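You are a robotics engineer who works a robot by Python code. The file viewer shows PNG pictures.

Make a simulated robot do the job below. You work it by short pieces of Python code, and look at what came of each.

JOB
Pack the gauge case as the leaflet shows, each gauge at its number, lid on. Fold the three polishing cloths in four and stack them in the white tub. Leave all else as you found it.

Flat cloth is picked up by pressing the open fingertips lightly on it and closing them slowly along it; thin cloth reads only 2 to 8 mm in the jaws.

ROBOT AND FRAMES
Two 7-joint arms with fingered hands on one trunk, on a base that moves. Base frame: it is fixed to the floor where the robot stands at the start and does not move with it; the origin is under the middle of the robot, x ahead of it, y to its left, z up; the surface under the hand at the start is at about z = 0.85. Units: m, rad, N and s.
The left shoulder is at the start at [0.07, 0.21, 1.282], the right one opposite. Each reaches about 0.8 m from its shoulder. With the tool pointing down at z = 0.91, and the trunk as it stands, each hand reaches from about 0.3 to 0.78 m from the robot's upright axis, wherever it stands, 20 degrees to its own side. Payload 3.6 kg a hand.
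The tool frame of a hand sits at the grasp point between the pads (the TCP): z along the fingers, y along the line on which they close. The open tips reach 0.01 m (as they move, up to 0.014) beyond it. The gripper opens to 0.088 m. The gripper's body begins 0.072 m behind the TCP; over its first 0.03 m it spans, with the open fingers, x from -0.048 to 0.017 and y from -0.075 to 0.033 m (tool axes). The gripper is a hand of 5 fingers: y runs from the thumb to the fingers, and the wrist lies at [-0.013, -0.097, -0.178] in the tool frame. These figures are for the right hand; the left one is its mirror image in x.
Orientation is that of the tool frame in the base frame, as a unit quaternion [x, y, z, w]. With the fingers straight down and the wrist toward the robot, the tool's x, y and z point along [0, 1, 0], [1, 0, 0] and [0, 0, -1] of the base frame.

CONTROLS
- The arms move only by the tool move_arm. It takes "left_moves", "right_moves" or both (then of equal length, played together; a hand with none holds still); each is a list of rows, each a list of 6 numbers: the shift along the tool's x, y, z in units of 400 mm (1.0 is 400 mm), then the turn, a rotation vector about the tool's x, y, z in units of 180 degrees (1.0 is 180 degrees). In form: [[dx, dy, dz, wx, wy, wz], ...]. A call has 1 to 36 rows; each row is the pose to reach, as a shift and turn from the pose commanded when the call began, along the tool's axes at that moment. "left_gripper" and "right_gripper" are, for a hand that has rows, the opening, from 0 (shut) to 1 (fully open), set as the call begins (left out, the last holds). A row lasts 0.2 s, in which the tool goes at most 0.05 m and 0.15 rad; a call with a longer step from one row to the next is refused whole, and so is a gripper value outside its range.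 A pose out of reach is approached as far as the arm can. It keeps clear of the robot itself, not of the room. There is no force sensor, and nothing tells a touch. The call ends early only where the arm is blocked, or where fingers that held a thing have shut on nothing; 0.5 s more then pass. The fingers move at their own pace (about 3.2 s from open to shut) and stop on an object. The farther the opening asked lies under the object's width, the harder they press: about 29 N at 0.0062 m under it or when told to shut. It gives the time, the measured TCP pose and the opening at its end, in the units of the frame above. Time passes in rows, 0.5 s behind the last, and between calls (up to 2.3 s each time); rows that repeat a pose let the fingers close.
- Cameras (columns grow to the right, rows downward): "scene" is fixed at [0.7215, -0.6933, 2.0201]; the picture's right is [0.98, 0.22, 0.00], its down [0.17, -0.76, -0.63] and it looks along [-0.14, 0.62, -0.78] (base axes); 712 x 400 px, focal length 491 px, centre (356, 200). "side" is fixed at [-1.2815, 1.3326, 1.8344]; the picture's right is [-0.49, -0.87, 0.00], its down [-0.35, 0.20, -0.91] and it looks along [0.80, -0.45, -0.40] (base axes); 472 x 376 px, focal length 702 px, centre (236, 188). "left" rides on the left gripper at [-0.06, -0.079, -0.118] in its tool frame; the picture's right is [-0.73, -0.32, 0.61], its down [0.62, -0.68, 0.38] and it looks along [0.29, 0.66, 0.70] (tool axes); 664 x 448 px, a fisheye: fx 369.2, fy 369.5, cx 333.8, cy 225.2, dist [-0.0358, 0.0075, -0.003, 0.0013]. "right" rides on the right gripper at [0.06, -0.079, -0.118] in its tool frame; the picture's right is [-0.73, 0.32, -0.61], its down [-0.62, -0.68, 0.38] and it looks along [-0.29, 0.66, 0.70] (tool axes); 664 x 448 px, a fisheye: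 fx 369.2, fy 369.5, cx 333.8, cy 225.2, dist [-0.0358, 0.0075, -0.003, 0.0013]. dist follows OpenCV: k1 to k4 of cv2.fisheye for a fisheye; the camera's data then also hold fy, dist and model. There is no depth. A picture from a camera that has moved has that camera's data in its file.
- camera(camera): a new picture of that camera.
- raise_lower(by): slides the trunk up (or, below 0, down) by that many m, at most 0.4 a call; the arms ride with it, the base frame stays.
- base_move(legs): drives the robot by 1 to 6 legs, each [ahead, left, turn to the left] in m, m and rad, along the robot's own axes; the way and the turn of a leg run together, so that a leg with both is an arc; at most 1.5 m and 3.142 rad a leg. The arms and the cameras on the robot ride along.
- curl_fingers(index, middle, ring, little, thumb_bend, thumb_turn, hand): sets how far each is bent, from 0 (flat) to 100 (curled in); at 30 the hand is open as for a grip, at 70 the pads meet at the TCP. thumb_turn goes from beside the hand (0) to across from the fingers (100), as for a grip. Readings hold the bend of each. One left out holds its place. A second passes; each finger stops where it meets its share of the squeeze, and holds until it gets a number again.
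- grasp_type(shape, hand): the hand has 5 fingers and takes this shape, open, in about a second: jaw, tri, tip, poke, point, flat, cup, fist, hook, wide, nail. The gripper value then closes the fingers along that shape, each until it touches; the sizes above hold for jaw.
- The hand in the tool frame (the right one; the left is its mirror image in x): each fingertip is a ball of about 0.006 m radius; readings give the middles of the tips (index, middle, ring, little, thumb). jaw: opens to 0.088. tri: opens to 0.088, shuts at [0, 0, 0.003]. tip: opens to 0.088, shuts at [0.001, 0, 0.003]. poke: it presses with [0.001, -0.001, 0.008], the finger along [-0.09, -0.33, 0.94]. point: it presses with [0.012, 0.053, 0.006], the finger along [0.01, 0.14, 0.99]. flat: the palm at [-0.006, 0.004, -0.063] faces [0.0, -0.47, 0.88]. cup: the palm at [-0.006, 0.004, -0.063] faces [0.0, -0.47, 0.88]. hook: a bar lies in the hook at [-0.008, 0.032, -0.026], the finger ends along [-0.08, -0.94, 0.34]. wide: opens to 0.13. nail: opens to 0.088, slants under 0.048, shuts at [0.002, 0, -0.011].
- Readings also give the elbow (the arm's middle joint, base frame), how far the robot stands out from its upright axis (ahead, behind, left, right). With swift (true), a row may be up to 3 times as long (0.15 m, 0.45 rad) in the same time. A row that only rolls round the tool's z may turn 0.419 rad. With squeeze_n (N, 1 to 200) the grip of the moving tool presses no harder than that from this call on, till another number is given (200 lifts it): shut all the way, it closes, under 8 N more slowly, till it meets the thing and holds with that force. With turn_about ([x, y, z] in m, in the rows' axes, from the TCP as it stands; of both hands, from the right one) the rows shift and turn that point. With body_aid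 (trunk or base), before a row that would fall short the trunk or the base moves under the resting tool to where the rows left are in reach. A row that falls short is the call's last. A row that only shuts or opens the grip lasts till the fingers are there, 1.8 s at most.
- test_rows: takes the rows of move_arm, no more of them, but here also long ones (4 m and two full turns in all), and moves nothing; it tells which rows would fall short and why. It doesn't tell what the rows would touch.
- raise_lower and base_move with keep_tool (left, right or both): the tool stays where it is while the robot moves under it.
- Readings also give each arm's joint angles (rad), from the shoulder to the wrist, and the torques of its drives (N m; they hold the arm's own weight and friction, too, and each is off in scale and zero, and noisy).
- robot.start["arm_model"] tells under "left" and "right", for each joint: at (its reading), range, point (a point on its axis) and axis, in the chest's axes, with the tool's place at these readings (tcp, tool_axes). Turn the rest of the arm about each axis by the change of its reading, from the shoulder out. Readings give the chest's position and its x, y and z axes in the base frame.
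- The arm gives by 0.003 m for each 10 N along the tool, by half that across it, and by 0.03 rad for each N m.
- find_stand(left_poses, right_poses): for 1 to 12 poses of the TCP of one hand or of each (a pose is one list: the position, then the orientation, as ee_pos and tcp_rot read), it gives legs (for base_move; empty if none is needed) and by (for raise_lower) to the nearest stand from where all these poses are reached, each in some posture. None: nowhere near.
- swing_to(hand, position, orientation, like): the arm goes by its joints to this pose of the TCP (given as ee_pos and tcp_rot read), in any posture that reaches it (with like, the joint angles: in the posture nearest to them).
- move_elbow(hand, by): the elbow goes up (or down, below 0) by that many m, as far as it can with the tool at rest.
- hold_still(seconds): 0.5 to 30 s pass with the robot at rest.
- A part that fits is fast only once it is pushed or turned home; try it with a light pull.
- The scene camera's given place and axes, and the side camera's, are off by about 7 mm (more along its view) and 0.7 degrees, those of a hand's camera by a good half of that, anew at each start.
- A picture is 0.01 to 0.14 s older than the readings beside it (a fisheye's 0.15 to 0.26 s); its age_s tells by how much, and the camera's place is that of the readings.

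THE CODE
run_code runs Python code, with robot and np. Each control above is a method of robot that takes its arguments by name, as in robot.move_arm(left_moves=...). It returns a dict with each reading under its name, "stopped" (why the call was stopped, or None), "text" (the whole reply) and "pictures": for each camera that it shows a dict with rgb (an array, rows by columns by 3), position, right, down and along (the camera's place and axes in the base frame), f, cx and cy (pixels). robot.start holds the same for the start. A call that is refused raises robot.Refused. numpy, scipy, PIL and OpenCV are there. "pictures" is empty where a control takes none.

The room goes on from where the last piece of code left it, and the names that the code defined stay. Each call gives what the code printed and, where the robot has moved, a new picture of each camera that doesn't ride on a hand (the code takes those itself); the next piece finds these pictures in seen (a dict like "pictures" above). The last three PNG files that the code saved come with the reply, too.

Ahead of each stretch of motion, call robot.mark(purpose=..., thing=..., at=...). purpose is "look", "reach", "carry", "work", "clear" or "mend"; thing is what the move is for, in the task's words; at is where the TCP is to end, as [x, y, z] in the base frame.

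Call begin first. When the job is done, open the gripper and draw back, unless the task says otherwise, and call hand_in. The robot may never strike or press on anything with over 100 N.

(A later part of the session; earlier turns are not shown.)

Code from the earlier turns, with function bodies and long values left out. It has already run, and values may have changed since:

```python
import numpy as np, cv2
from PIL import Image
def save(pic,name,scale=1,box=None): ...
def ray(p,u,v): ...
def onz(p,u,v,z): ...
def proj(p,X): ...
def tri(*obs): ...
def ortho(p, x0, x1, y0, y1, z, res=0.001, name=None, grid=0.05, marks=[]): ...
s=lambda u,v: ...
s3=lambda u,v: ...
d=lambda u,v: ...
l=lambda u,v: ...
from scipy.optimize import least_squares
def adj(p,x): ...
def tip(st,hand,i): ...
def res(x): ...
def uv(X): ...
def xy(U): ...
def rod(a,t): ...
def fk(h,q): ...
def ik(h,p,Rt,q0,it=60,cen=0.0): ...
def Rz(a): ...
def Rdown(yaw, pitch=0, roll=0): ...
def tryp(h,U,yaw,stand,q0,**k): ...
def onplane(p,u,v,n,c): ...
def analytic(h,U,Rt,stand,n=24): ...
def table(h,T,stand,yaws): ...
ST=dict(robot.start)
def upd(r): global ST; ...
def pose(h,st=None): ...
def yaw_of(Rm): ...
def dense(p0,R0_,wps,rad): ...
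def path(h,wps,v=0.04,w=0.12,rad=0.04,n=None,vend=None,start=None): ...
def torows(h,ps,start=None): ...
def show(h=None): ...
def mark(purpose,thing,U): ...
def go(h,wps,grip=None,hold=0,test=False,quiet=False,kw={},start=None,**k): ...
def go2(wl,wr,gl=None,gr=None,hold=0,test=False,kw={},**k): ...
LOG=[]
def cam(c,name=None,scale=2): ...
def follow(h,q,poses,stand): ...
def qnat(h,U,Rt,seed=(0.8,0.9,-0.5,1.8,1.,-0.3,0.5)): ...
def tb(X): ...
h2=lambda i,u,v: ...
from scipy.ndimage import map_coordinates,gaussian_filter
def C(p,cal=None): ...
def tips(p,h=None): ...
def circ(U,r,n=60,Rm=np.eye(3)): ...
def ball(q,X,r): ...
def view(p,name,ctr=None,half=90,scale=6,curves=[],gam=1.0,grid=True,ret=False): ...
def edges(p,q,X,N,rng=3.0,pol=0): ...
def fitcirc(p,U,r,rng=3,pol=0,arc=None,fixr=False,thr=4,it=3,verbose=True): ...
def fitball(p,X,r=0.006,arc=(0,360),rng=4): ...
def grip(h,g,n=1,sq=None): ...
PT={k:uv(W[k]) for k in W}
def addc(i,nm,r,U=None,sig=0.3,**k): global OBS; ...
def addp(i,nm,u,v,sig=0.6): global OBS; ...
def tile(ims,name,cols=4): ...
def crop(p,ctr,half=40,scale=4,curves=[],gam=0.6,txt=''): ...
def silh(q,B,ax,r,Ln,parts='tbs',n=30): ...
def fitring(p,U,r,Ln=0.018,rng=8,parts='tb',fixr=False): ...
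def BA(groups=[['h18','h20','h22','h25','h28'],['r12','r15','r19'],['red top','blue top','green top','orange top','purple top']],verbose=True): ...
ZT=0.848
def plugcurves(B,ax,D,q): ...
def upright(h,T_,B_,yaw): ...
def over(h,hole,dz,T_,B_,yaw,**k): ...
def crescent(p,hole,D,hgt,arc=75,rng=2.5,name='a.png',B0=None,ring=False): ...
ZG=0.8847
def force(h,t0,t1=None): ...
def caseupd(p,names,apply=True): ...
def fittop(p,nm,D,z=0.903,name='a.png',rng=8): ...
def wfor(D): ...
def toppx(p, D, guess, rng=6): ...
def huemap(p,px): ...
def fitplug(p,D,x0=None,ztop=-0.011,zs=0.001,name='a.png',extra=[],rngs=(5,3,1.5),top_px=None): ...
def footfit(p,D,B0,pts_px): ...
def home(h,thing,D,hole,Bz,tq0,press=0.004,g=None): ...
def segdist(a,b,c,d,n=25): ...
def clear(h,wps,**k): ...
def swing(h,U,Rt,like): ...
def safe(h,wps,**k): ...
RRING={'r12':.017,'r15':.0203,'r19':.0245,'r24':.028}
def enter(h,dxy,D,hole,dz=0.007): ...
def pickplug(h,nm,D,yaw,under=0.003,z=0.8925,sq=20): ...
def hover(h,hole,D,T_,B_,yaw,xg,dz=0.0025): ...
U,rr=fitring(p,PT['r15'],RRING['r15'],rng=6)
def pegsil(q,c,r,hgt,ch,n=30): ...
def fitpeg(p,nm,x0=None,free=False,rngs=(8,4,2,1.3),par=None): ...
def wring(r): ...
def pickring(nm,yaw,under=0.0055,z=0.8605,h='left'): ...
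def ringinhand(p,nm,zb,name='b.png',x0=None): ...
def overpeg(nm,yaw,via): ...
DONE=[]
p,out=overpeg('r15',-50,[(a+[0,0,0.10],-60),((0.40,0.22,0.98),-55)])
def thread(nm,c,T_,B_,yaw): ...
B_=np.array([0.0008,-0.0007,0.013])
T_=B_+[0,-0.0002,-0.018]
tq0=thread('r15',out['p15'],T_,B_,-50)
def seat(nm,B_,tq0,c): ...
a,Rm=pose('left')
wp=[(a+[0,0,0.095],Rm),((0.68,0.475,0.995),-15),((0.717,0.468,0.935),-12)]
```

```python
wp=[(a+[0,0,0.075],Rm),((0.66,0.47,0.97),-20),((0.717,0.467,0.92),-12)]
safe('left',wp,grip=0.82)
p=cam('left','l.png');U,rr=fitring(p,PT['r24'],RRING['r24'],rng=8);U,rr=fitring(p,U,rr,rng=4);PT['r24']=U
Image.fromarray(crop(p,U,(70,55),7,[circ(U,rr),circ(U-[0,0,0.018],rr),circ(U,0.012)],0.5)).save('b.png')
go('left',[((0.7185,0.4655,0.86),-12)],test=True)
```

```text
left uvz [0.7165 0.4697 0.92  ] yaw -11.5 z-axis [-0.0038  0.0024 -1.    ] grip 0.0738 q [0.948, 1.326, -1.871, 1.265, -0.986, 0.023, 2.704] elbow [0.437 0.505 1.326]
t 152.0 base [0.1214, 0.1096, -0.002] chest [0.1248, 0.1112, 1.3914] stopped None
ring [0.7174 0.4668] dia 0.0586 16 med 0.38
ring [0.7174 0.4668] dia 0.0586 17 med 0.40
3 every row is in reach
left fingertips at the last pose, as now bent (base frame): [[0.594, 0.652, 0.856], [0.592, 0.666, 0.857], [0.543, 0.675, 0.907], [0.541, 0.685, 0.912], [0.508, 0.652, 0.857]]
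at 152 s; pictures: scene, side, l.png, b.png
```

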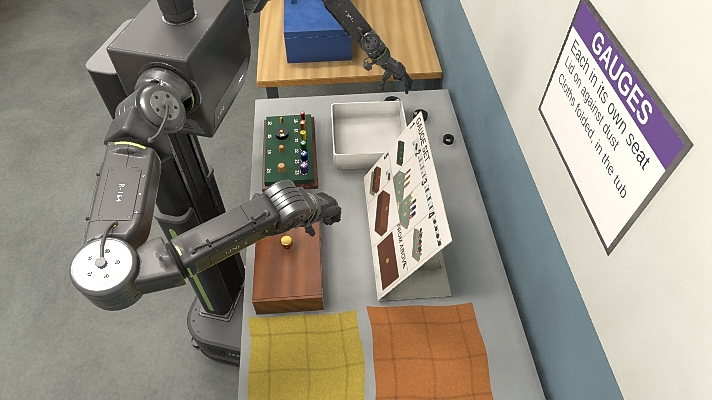

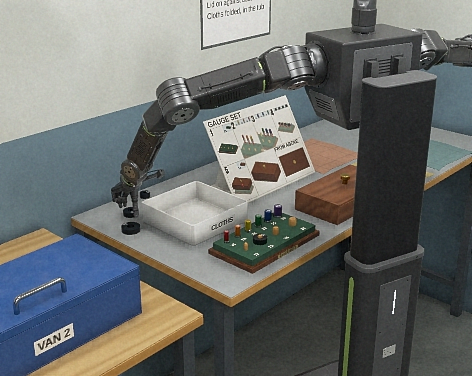

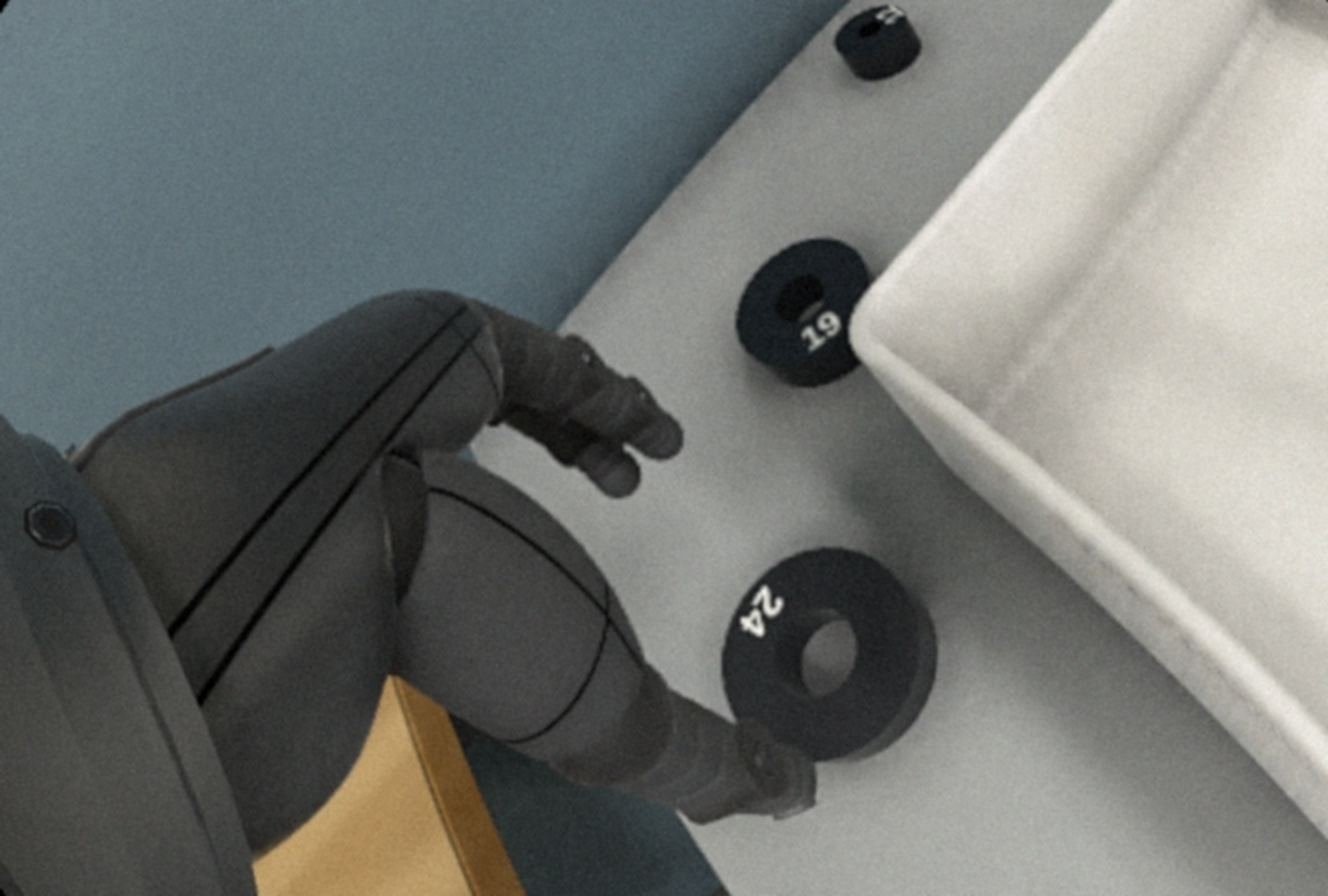

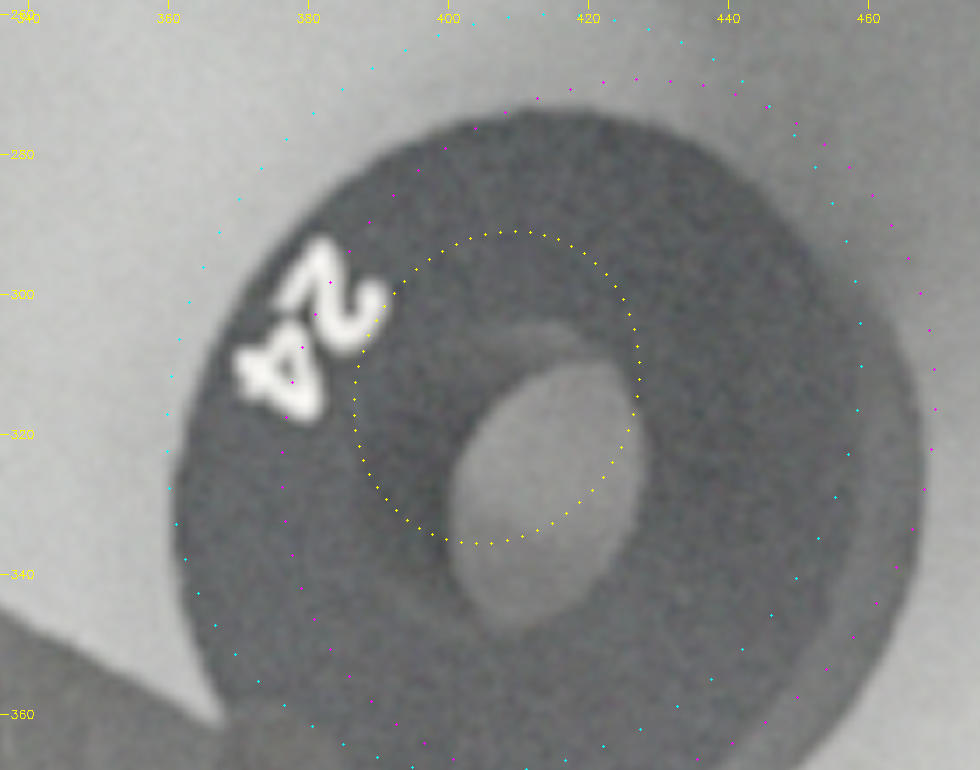

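```python
U=onz(C(p),408,326,0.865);U,rr=fitring(p,U,0.029,Ln=0.017,rng=4);PT['r24']=U;RRING['r24']=0.029
Image.fromarray(crop(p,U,(70,65),6,[circ(U,rr),circ(U-[0,0,0.017],rr),circ(U,0.012)],0.5)).save('b.png')
go('left',[(np.r_[U[:2],0.885],-12),(np.r_[U[:2],0.86],-12),(np.r_[U[:2],0.97],-12),((0.45,0.30,0.98),-45),(np.r_[PT['p24'][:2],0.965],-50),(np.r_[PT['p24'][:2],0.895],-50)],test=True,rad=0.01)
```

```text
ring [0.7124 0.4714] dia 0.0575 52 med 0.19
20 every row is in reach
left fingertips at the last pose, as now bent (base frame): [[0.304, 0.219, 0.889], [0.312, 0.231, 0.89], [0.279, 0.269, 0.94], [0.284, 0.278, 0.945], [0.237, 0.272, 0.89]]
at 152 s; pictures: scene, side, b.png
```

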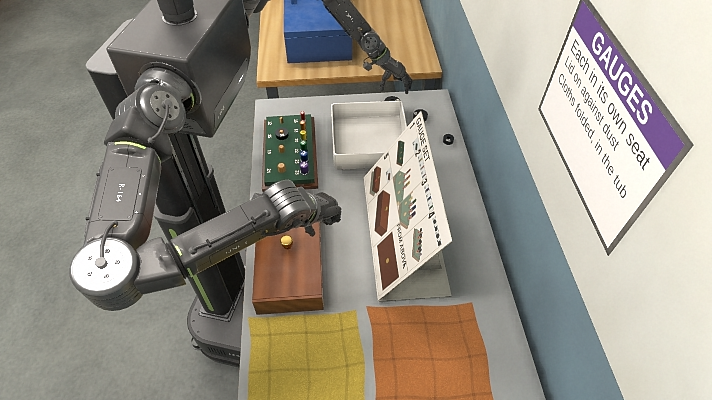

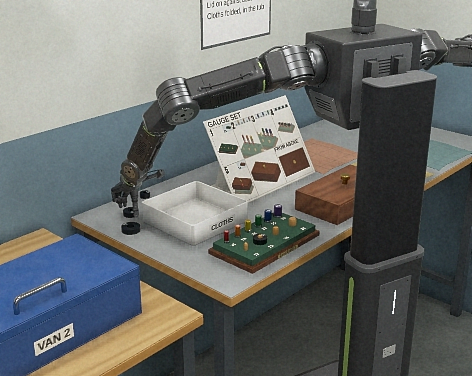

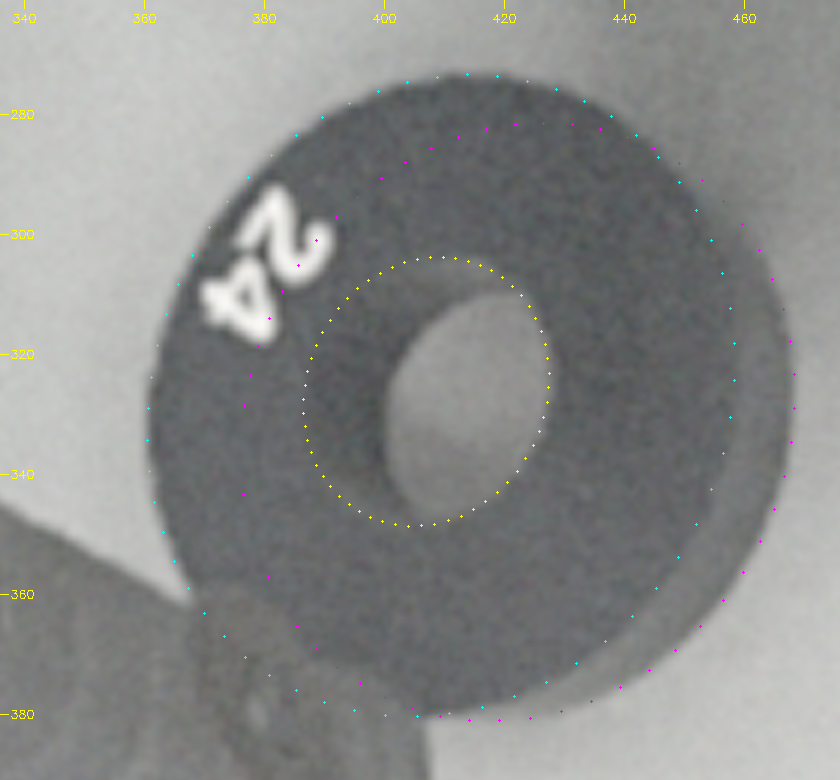

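```python
zg=pickring('r24',-12,under=0.0065,z=0.860)
```

```text
left uvz [0.7128 0.472  0.8598] yaw -12.1 z-axis [ 0.0034  0.002  -1.    ] grip 0.0738 q [0.353, 1.133, -1.119, 1.005, -0.86, 0.138, 2.3] elbow [0.418 0.486 1.252]
t 153.5 base [0.1213, 0.1096, -0.002] chest [0.1249, 0.111, 1.3914] stopped None
t 154.9 grip 0.0504 tips [[-0.0072, 0.0326, 0.0037], [0.0061, 0.0319, 0.0028], [0.0006, -0.0315, 0.0032]] stopped None [0.7131 0.4718 0.8597]
at 155 s; pictures: scene, side, a.png
```

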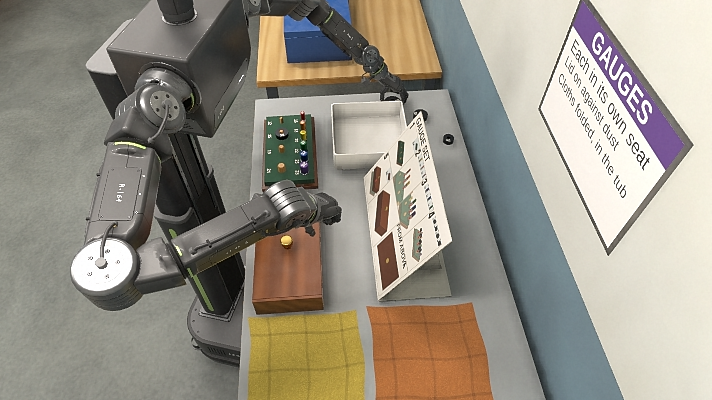

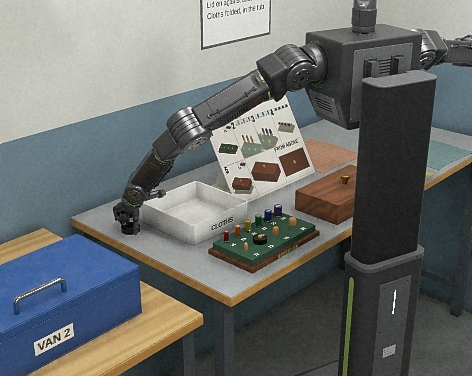

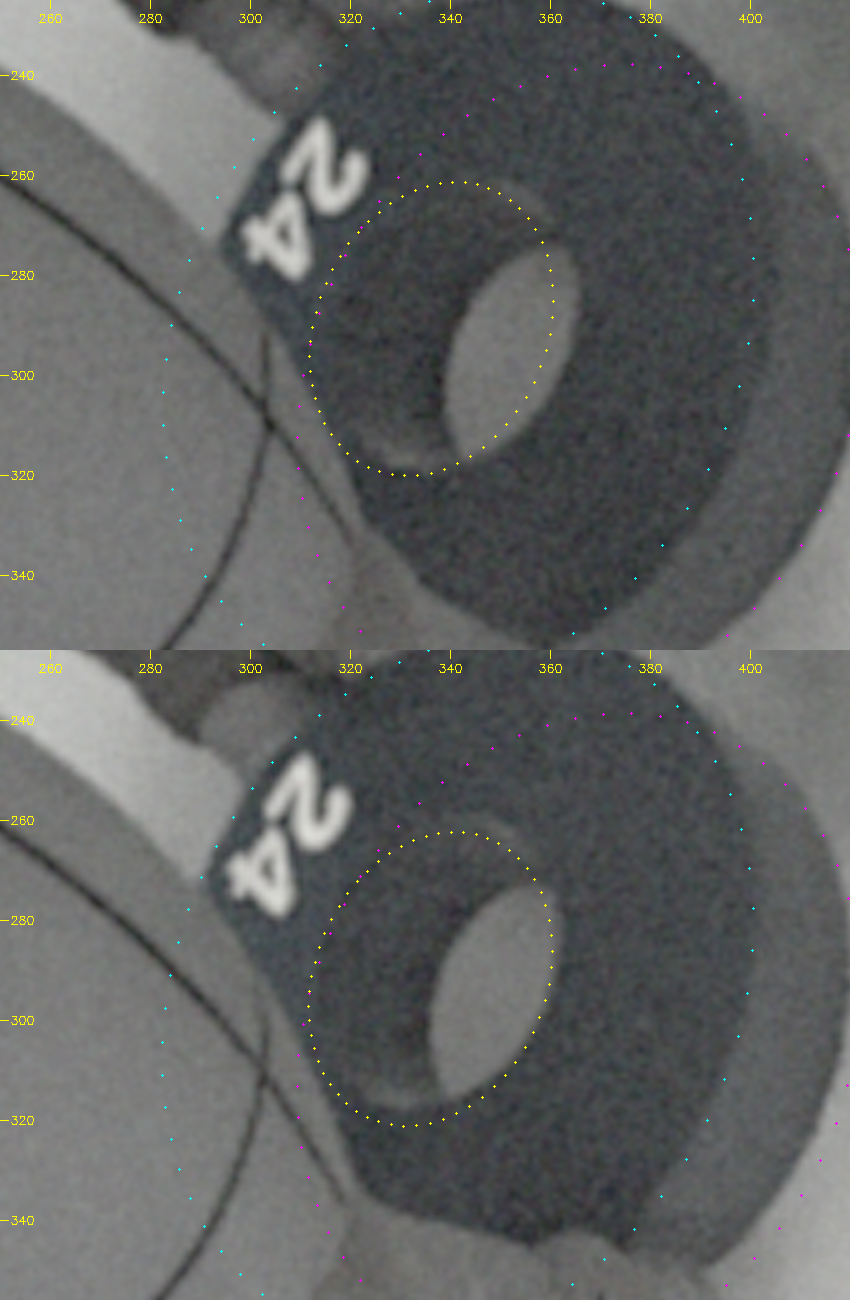

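```python
TR=0.0165
def ringinhand(p,nm,zb,name='b.png',x0=None):
    h=p['cam'];q=C(p);tcp,Rm=pose(h,p['st']);r=RRING[nm];ri=int(nm[1:])/2000-0.0001
    def geo(x):
        ax=np.array([x[3],x[4],-1.]);ax/=np.linalg.norm(ax);return x[:3],ax
    def f(x):
        B,ax=geo(x);Bw,aw=tcp+Rm@B,Rm@ax
        o=silh(q,Bw,aw,r,TR,'tb',40)
        e1=np.cross(aw,[1,0,0.]);e1/=np.linalg.norm(e1);t=np.linspace(0,2*np.pi,40);N=np.outer(np.cos(t),e1)+np.outer(np.sin(t),np.cross(aw,e1))
        return o+[(Bw+aw*TR+ri*N,N),(Bw+ri*N,N)]
    x=np.array([0,0,zb,0,0.]) if x0 is None else np.array(x0)
    pl=dict(p,sm=gaussian_filter(np.log(p['rgb']+15.)*60,(0.9,0.9,0)))
    for rg in(6,3,2):
        E=[edges(pl,q,X,N,rg,pol) for (X,N),pol in zip(f(x),(1,0,0,-1))]
        def rs(x): return np.concatenate([(((proj(q,X)-e)*n).sum(1)*np.minimum(g/12,1))[g>5]/0.7 for (X,N),(e,n,g) in zip(f(x),E)]+[[(x[2]-zb)/0.0002,x[3]/0.04,x[4]/0.04]])
        def loss(z):
            o=np.array([np.log1p(z),1/(1+z),-1/(1+z)**2]);o[0,-3:]=z[-3:];o[1,-3:]=1;o[2,-3:]=0;return o
        so=least_squares(rs,x,loss=loss,x_scale=[1e-3]*3+[0.03]*2);x=so.x
    B,ax=geo(x);print('ring in hand',B,'tilt',np.degrees(x[3:]),len(so.fun))
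    Image.fromarray(crop(p,tcp+Rm@B,(100,80),5,[X for X,N in f(x)],0.5)).save(name)
    return B+ax*TR,B
a,Rm=pose('left')
p,out=overpeg('r24',-50,[(a+[0,0,0.11],-12),((0.45,0.30,0.98),-45)])
T_,B_=ringinhand(p,'r24',zg-ZT);print(ST['left_fingertips'])
```

```text
left uvz [0.333  0.1567 0.9666] yaw -50.0 z-axis [ 0.0004 -0.002  -1.    ] grip 0.0522 q [0.51, 1.084, -2.108, 2.487, -0.637, -1.182, 1.443] elbow [0.419 0.478 1.24 ]
t 160.4 base [0.1213, 0.1096, -0.002] chest [0.1244, 0.1102, 1.3918] stopped None
82 p24 [0.3341 0.1555 0.0119 0.021  0.0028] 65 med 0.22
   shift [-0.6441 -0.4893]
ring in hand [-0.      0.0005  0.012 ] tilt [-2.35   -1.0217] 102
[[-0.0072, 0.0326, 0.0037], [0.0061, 0.0319, 0.0028], [0.0211, -0.004, -0.0556], [0.031, -0.0051, -0.0591], [0.0006, -0.0315, 0.0032]]
at 160 s; pictures: scene, side, l.png, a.png, b.png
```

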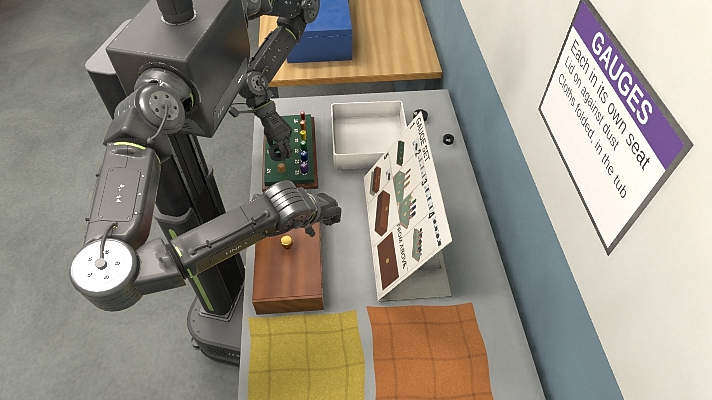

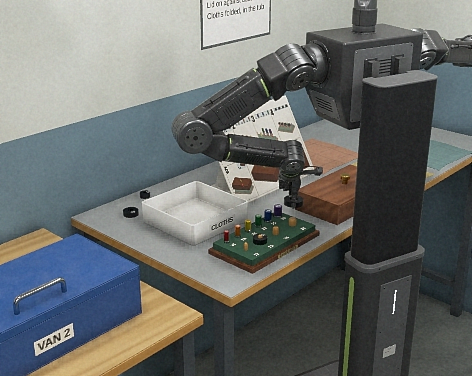

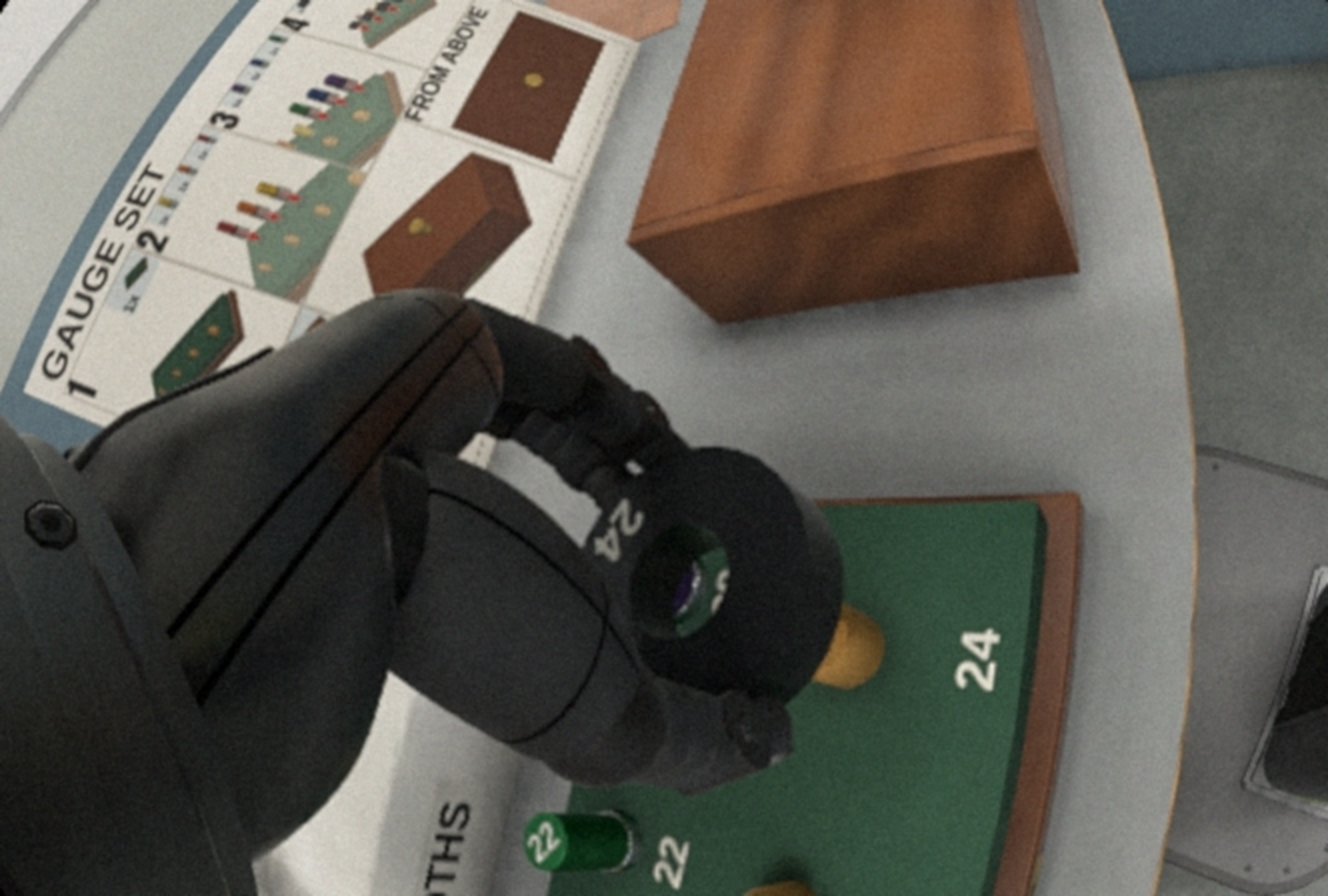

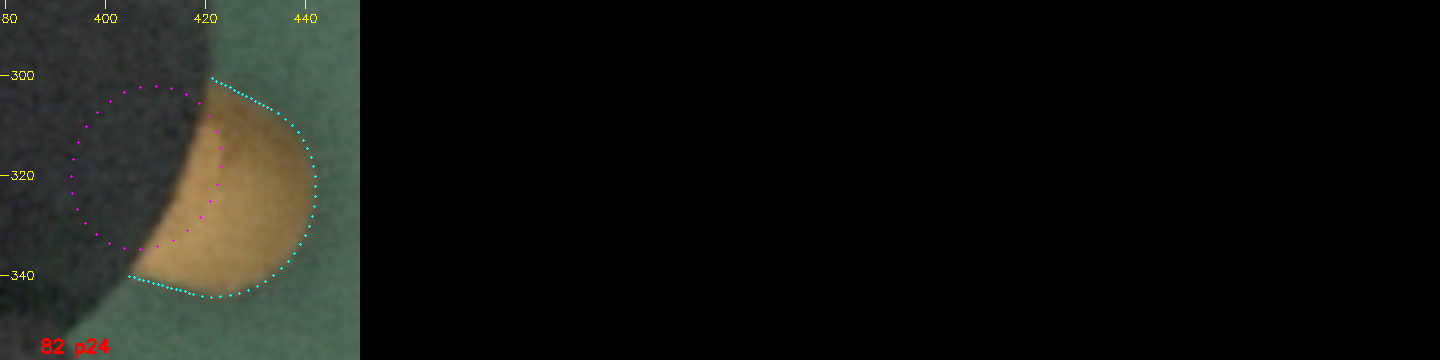

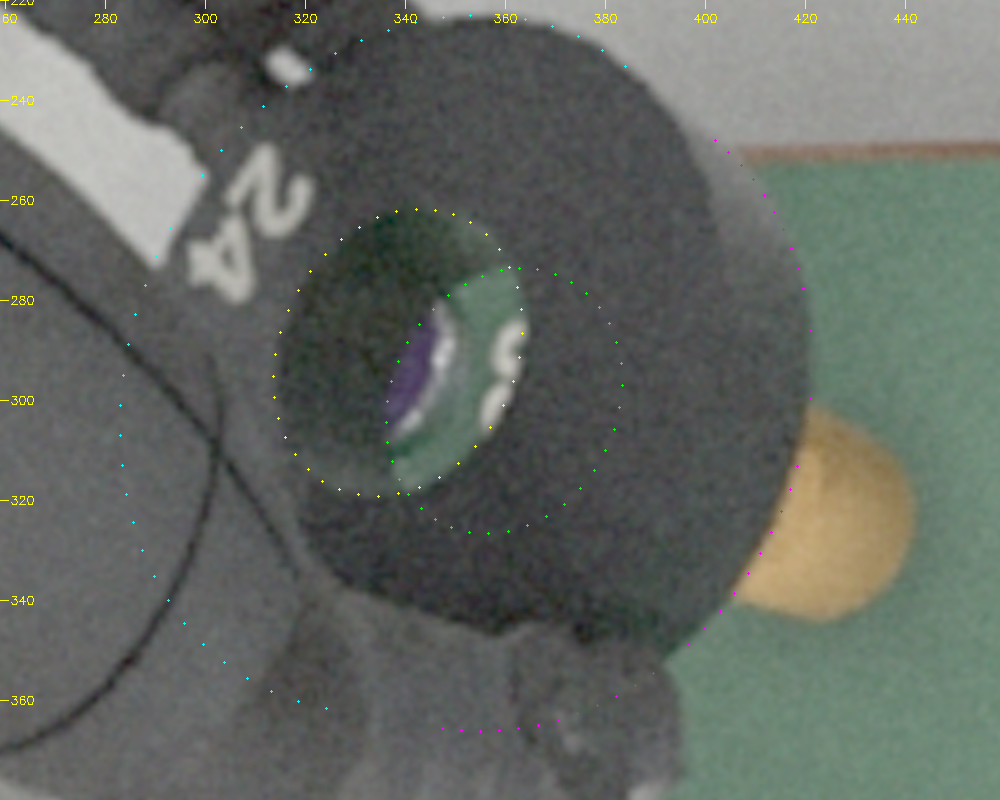

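```python
ax=(T_-B_)/TR;ax[:2]*=0.6;T_=B_+ax*TR
c24=out['p24']+[0.0002,0]
tq0=thread('r24',c24,T_,B_,-50)
```

```text
lag mm [-0.1134  0.4086  0.483 ] F [-0.6072  2.6241  2.5328]
at 163 s; pictures: scene, side, a.png
```

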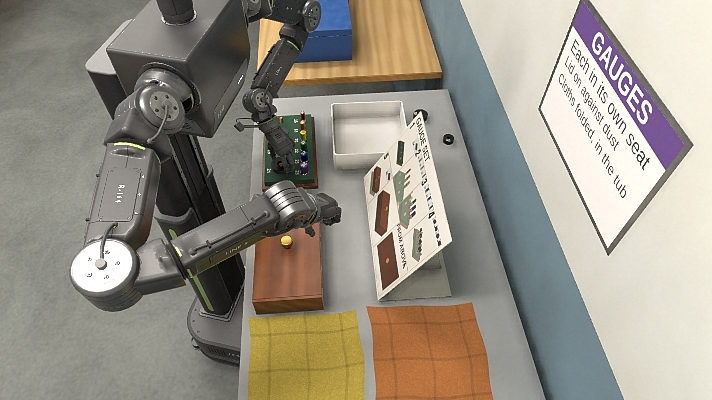

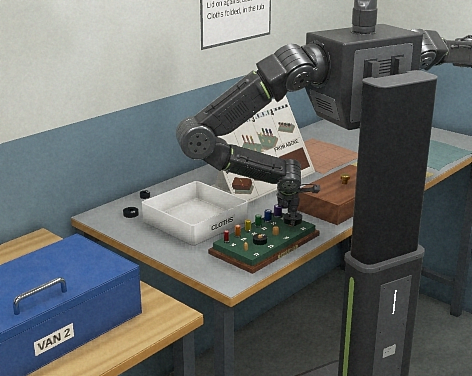

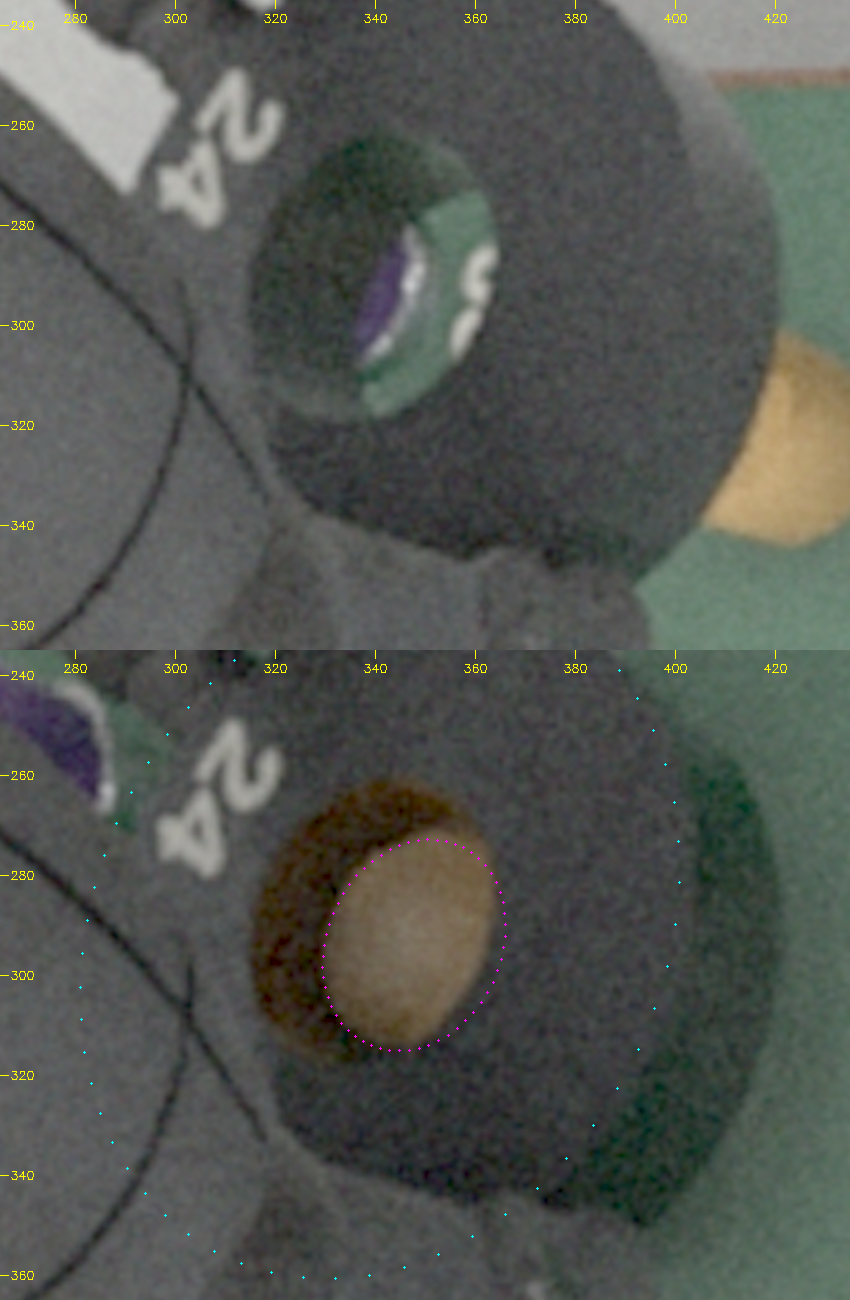

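```python
seat('r24',B_,tq0,c24)
a,Rm=pose('left');mark('reach','ring gauge 19',(0.8016,0.3988,0.86))
safe('left',[(a+[0,0,0.07],Rm),((0.65,0.33,0.97),-35),((0.80,0.40,0.99),-30)],grip=0.72)
upd(robot.raise_lower(by=-0.08));show('left')
p=cam('left','l.png');U,rr=fitring(p,np.r_[PT['r19'][:2],ZT+TR],0.0243,Ln=TR,rng=6);PT['r19']=U
Image.fromarray(crop(p,U,(70,65),6,[circ(U,rr),circ(U-[0,0,TR],rr),circ(U,0.0095)],0.5)).save('b.png')
go('left',[(np.r_[U[:2],0.86],-30)],test=True)
```

```text
lag mm [-0.1699  0.4702  1.883 ] F [-0.276   1.5931 -4.1736]
t 166.7 grip 0.0708 tips [[-0.0082, 0.0398, 0.0038], [0.0072, 0.0418, 0.0031], [-0.0009, -0.0413, 0.0037]] stopped None [0.3335 0.157  0.8964]
left uvz [0.8013 0.3996 0.9872] yaw -30.1 z-axis [-0.0015  0.0037 -1.    ] grip 0.0657 q [1.164, 1.192, -1.796, 1.11, 2.246, -0.396, -0.77] elbow [0.479 0.476 1.329]
t 172.1 base [0.1213, 0.1096, -0.002] chest [0.1254, 0.111, 1.3906] stopped None
left uvz [0.8009 0.3995 0.9081] yaw -30.0 z-axis [-0.0015  0.0037 -1.    ] grip 0.0657 q [1.175, 1.194, -1.812, 1.115, 2.253, -0.393, -0.77] elbow [0.479 0.476 1.251]
t 173.6 base [0.1214, 0.1096, -0.002] chest [0.1252, 0.111, 1.311] stopped None
ring [0.802  0.3988] dia 0.0499 58 med 0.13
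3 every row is in reach
left fingertips at the last pose, as now bent (base frame): [[0.685, 0.599, 0.855], [0.689, 0.615, 0.856], [0.65, 0.637, 0.906], [0.651, 0.647, 0.911], [0.613, 0.624, 0.857]]
at 174 s; pictures: scene, side, c.png, l.png, b.png
```

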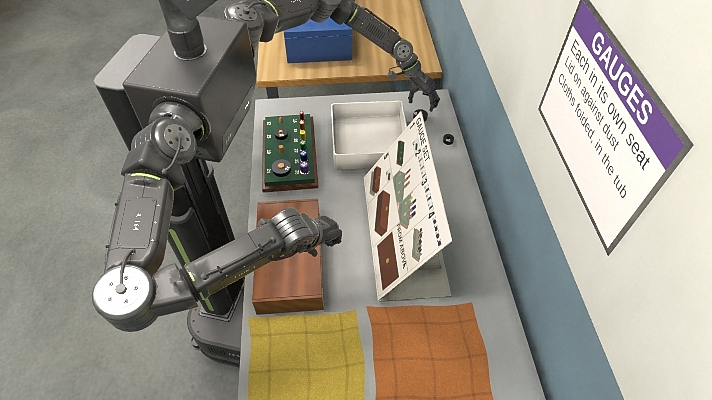

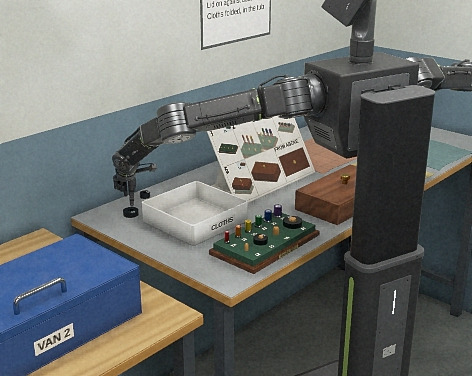

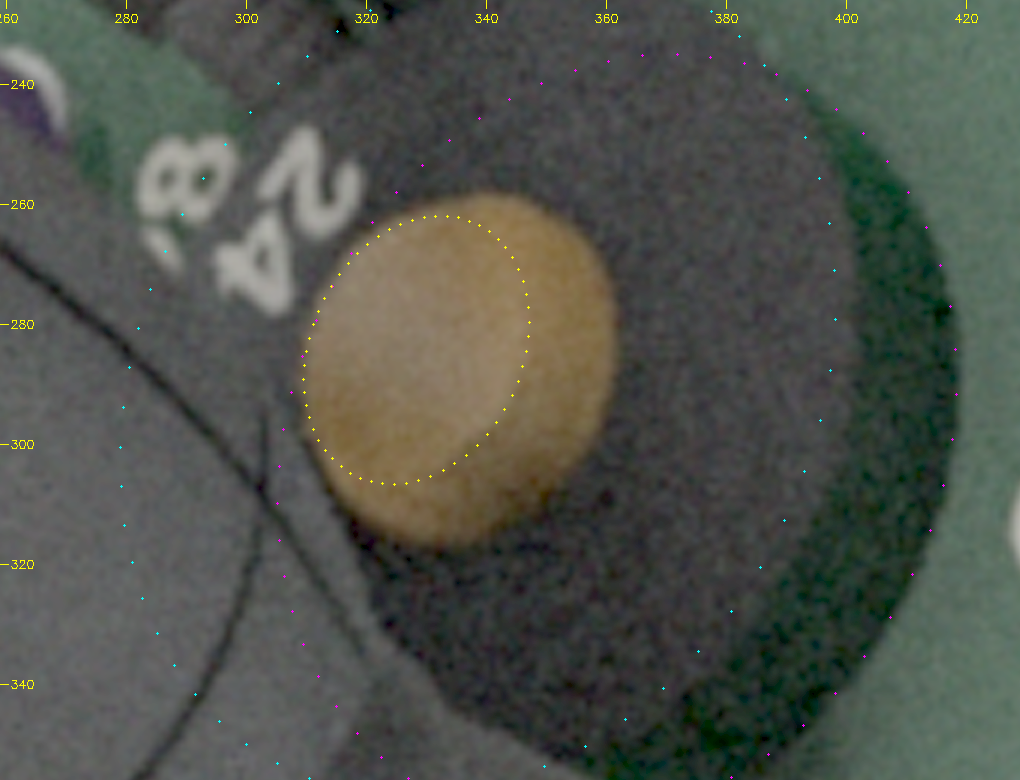

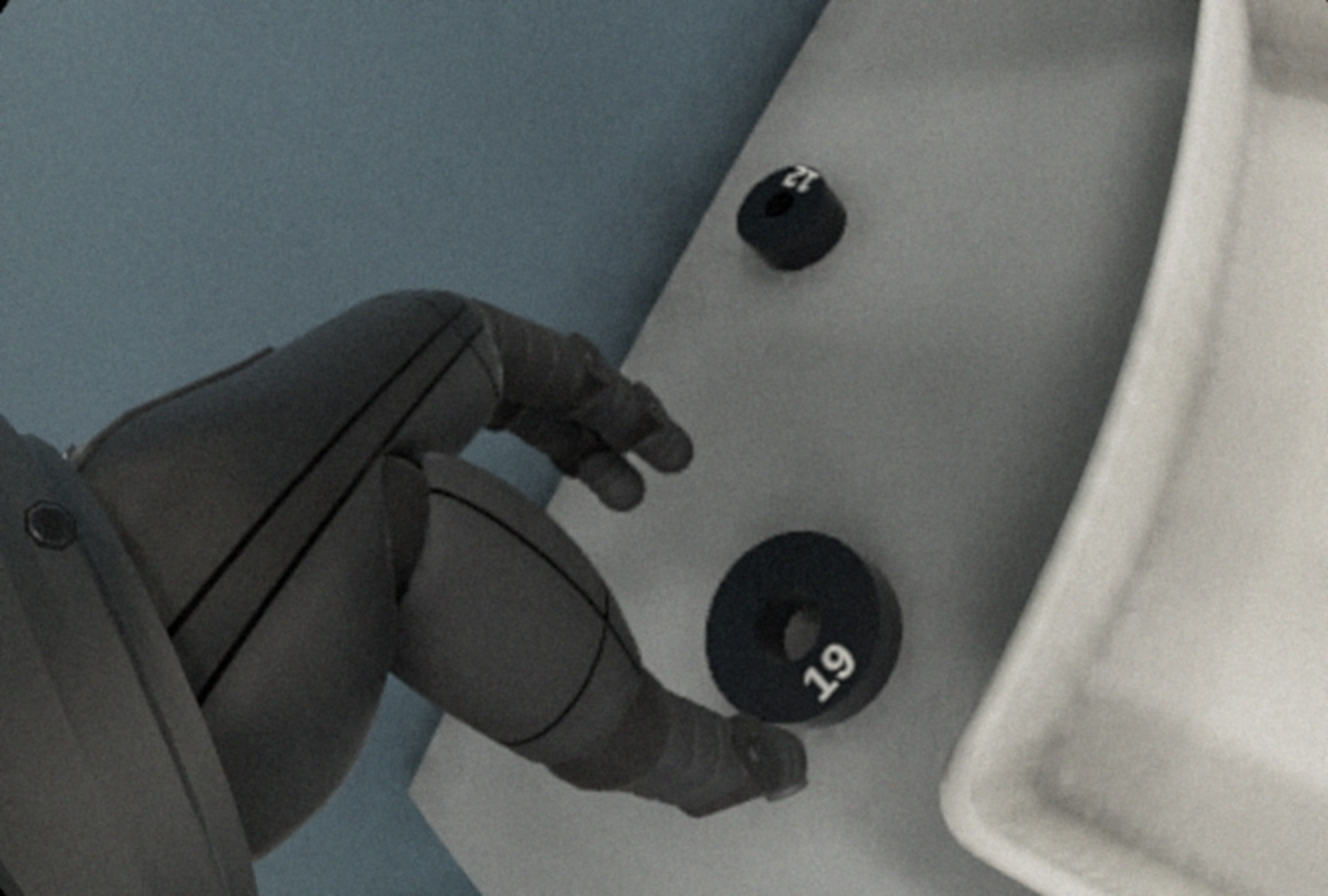

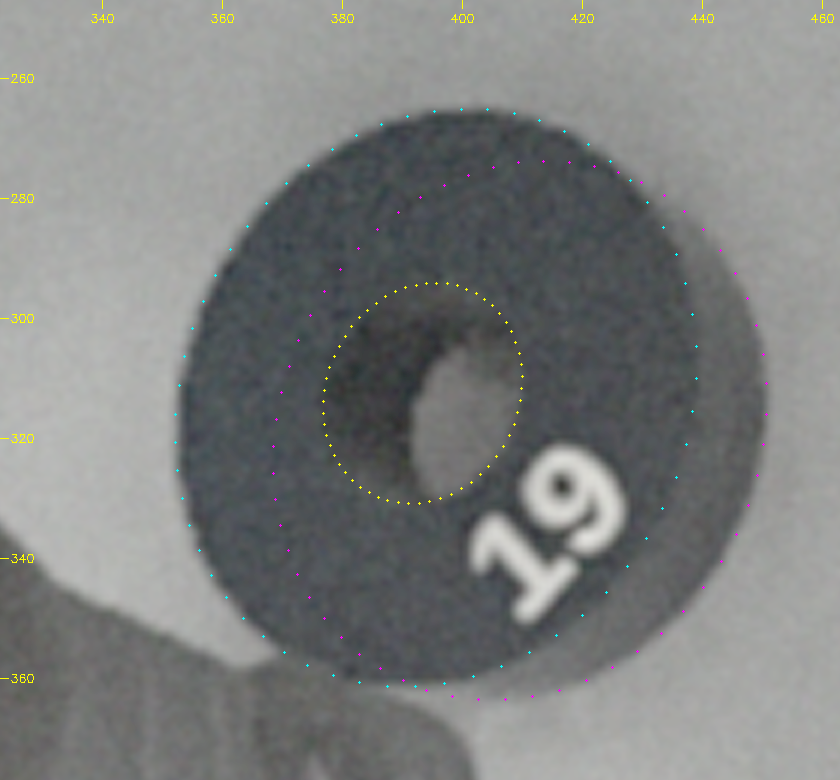

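```python
RRING['r19']=0.025
zg=pickring('r19',-30,under=0.006,z=0.860)
Image.open('a.png').save('c.png');assert ST['left_grip_width']>0.04
mark('carry','ring gauge 19',np.r_[PT['p19'][:2],0.897])
upd(robot.raise_lower(by=0.085))
a,Rm=pose('left')
p,out=overpeg('r19',-50,[(a+[-0.03,-0.01,0.03],-30),((0.42,0.27,0.98),-50)])
T_,B_=ringinhand(p,'r19',zg-ZT);print(ST['left_fingertips'])
```

```text
left uvz [0.8014 0.3989 0.86  ] yaw -30.1 z-axis [-0.0015  0.0037 -1.    ] grip 0.0657 q [0.967, 1.079, -1.642, 0.929, 2.398, -0.396, -0.979] elbow [0.486 0.455 1.213]
t 174.9 base [0.1213, 0.1096, -0.002] chest [0.1252, 0.1108, 1.3112] stopped None
t 176.5 grip 0.0426 tips [[-0.0079, 0.0276, 0.0033], [0.0079, 0.0279, 0.003], [0.0006, -0.0291, 0.0027]] stopped None [0.8017 0.3988 0.8598]
left uvz [0.3326 0.2367 0.9645] yaw -50.1 z-axis [ 0.0016 -0.0078 -1.    ] grip 0.0438 q [0.478, 1.386, -2.164, 2.424, -0.916, -0.901, 1.634] elbow [0.387 0.528 1.318]
t 182.6 base [0.1213, 0.1096, -0.002] chest [0.1241, 0.1105, 1.3968] stopped None
88 p19 [0.3314 0.2355 0.0094 0.021  0.0028] 72 med 0.27
   shift [-1.6482 -0.5436]
ring in hand [-0.0019 -0.0015  0.0121] tilt [7.3745 0.3395] 97
[[-0.007, 0.028, 0.0031], [0.0079, 0.0279, 0.003], [0.0211, -0.0052, -0.053], [0.0311, -0.006, -0.0581], [0.0001, -0.0284, 0.0031]]
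at 183 s; pictures: scene, side, l.png, a.png, b.png
```

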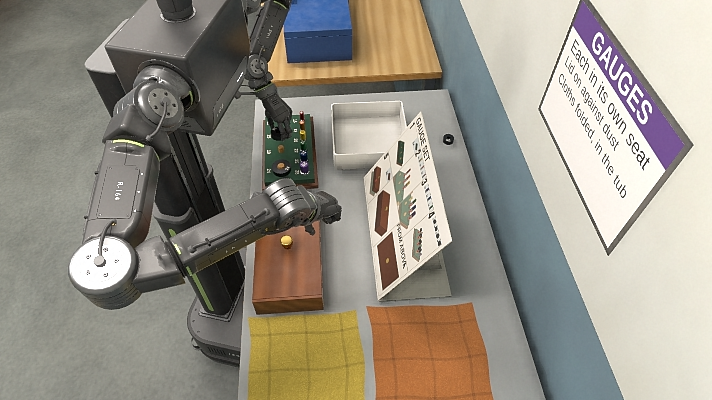

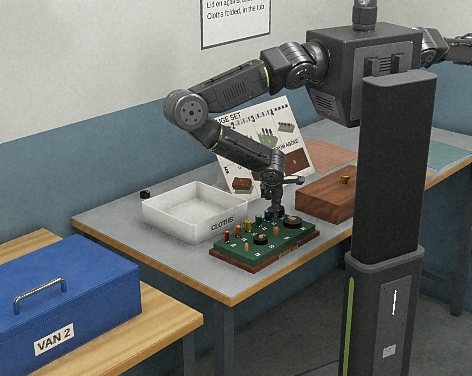

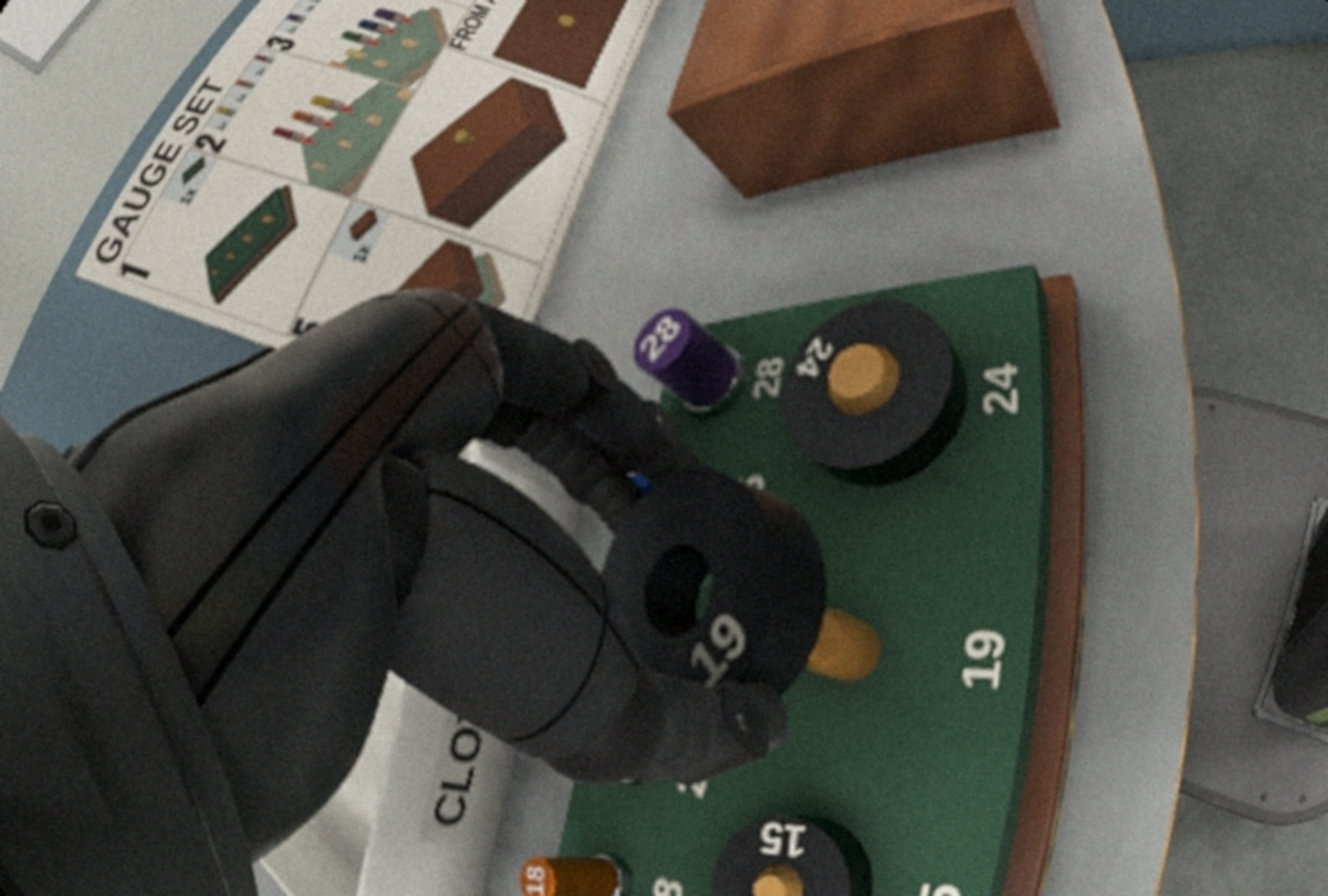

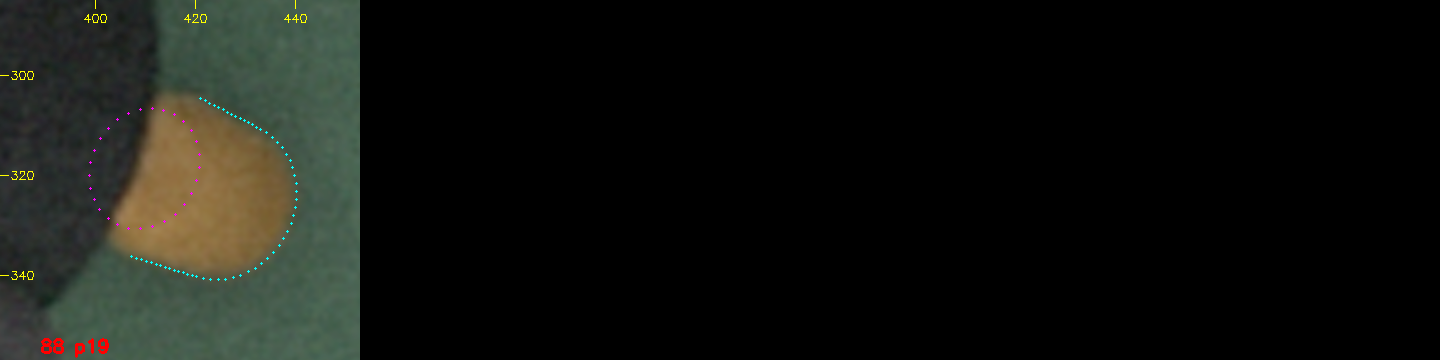

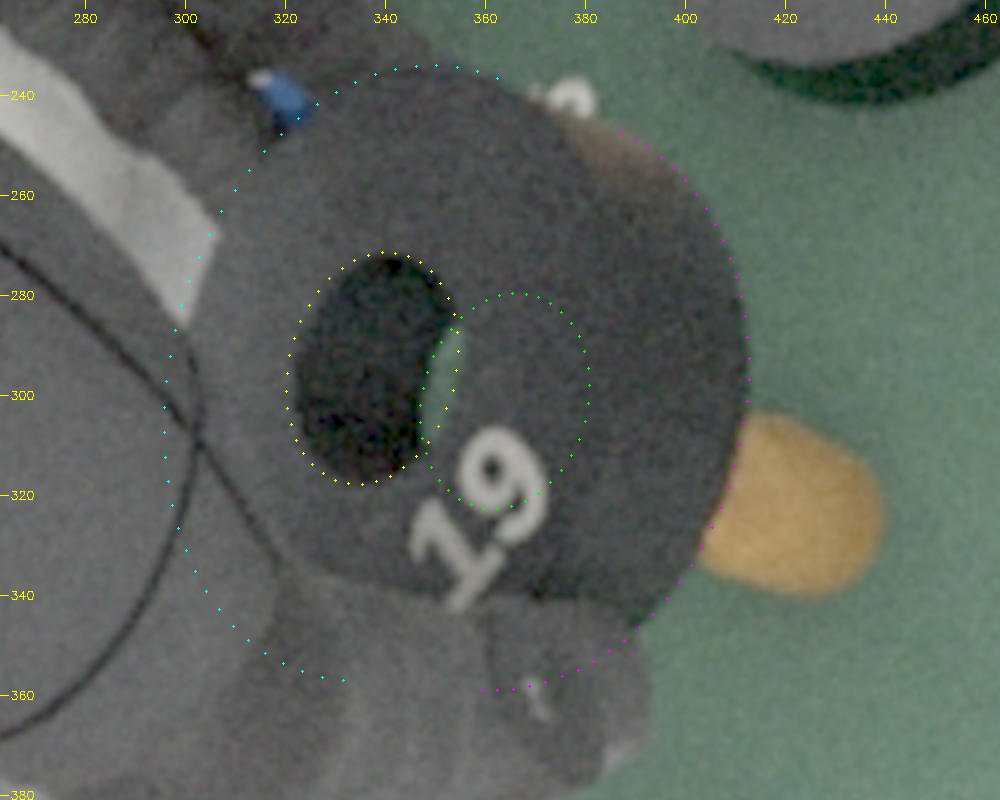

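```python
pg=[x for x in LOG if x['cam']=='left'][-2]
ringinhand(pg,'r19',zg-ZT,name='a.png')
U,rr=fitcirc(p,np.r_[PT['p24'][:2],ZG+TR],0.029,rng=4,arc=(0,90),fixr=True)
```

```text
ring in hand [0.0006 0.0009 0.0119] tilt [-1.0071 -1.6378] 98
circ [0.3332 0.156  0.9012] dia 0.0580 n 36 med mm 0.17
at 183 s; pictures: a.png
```

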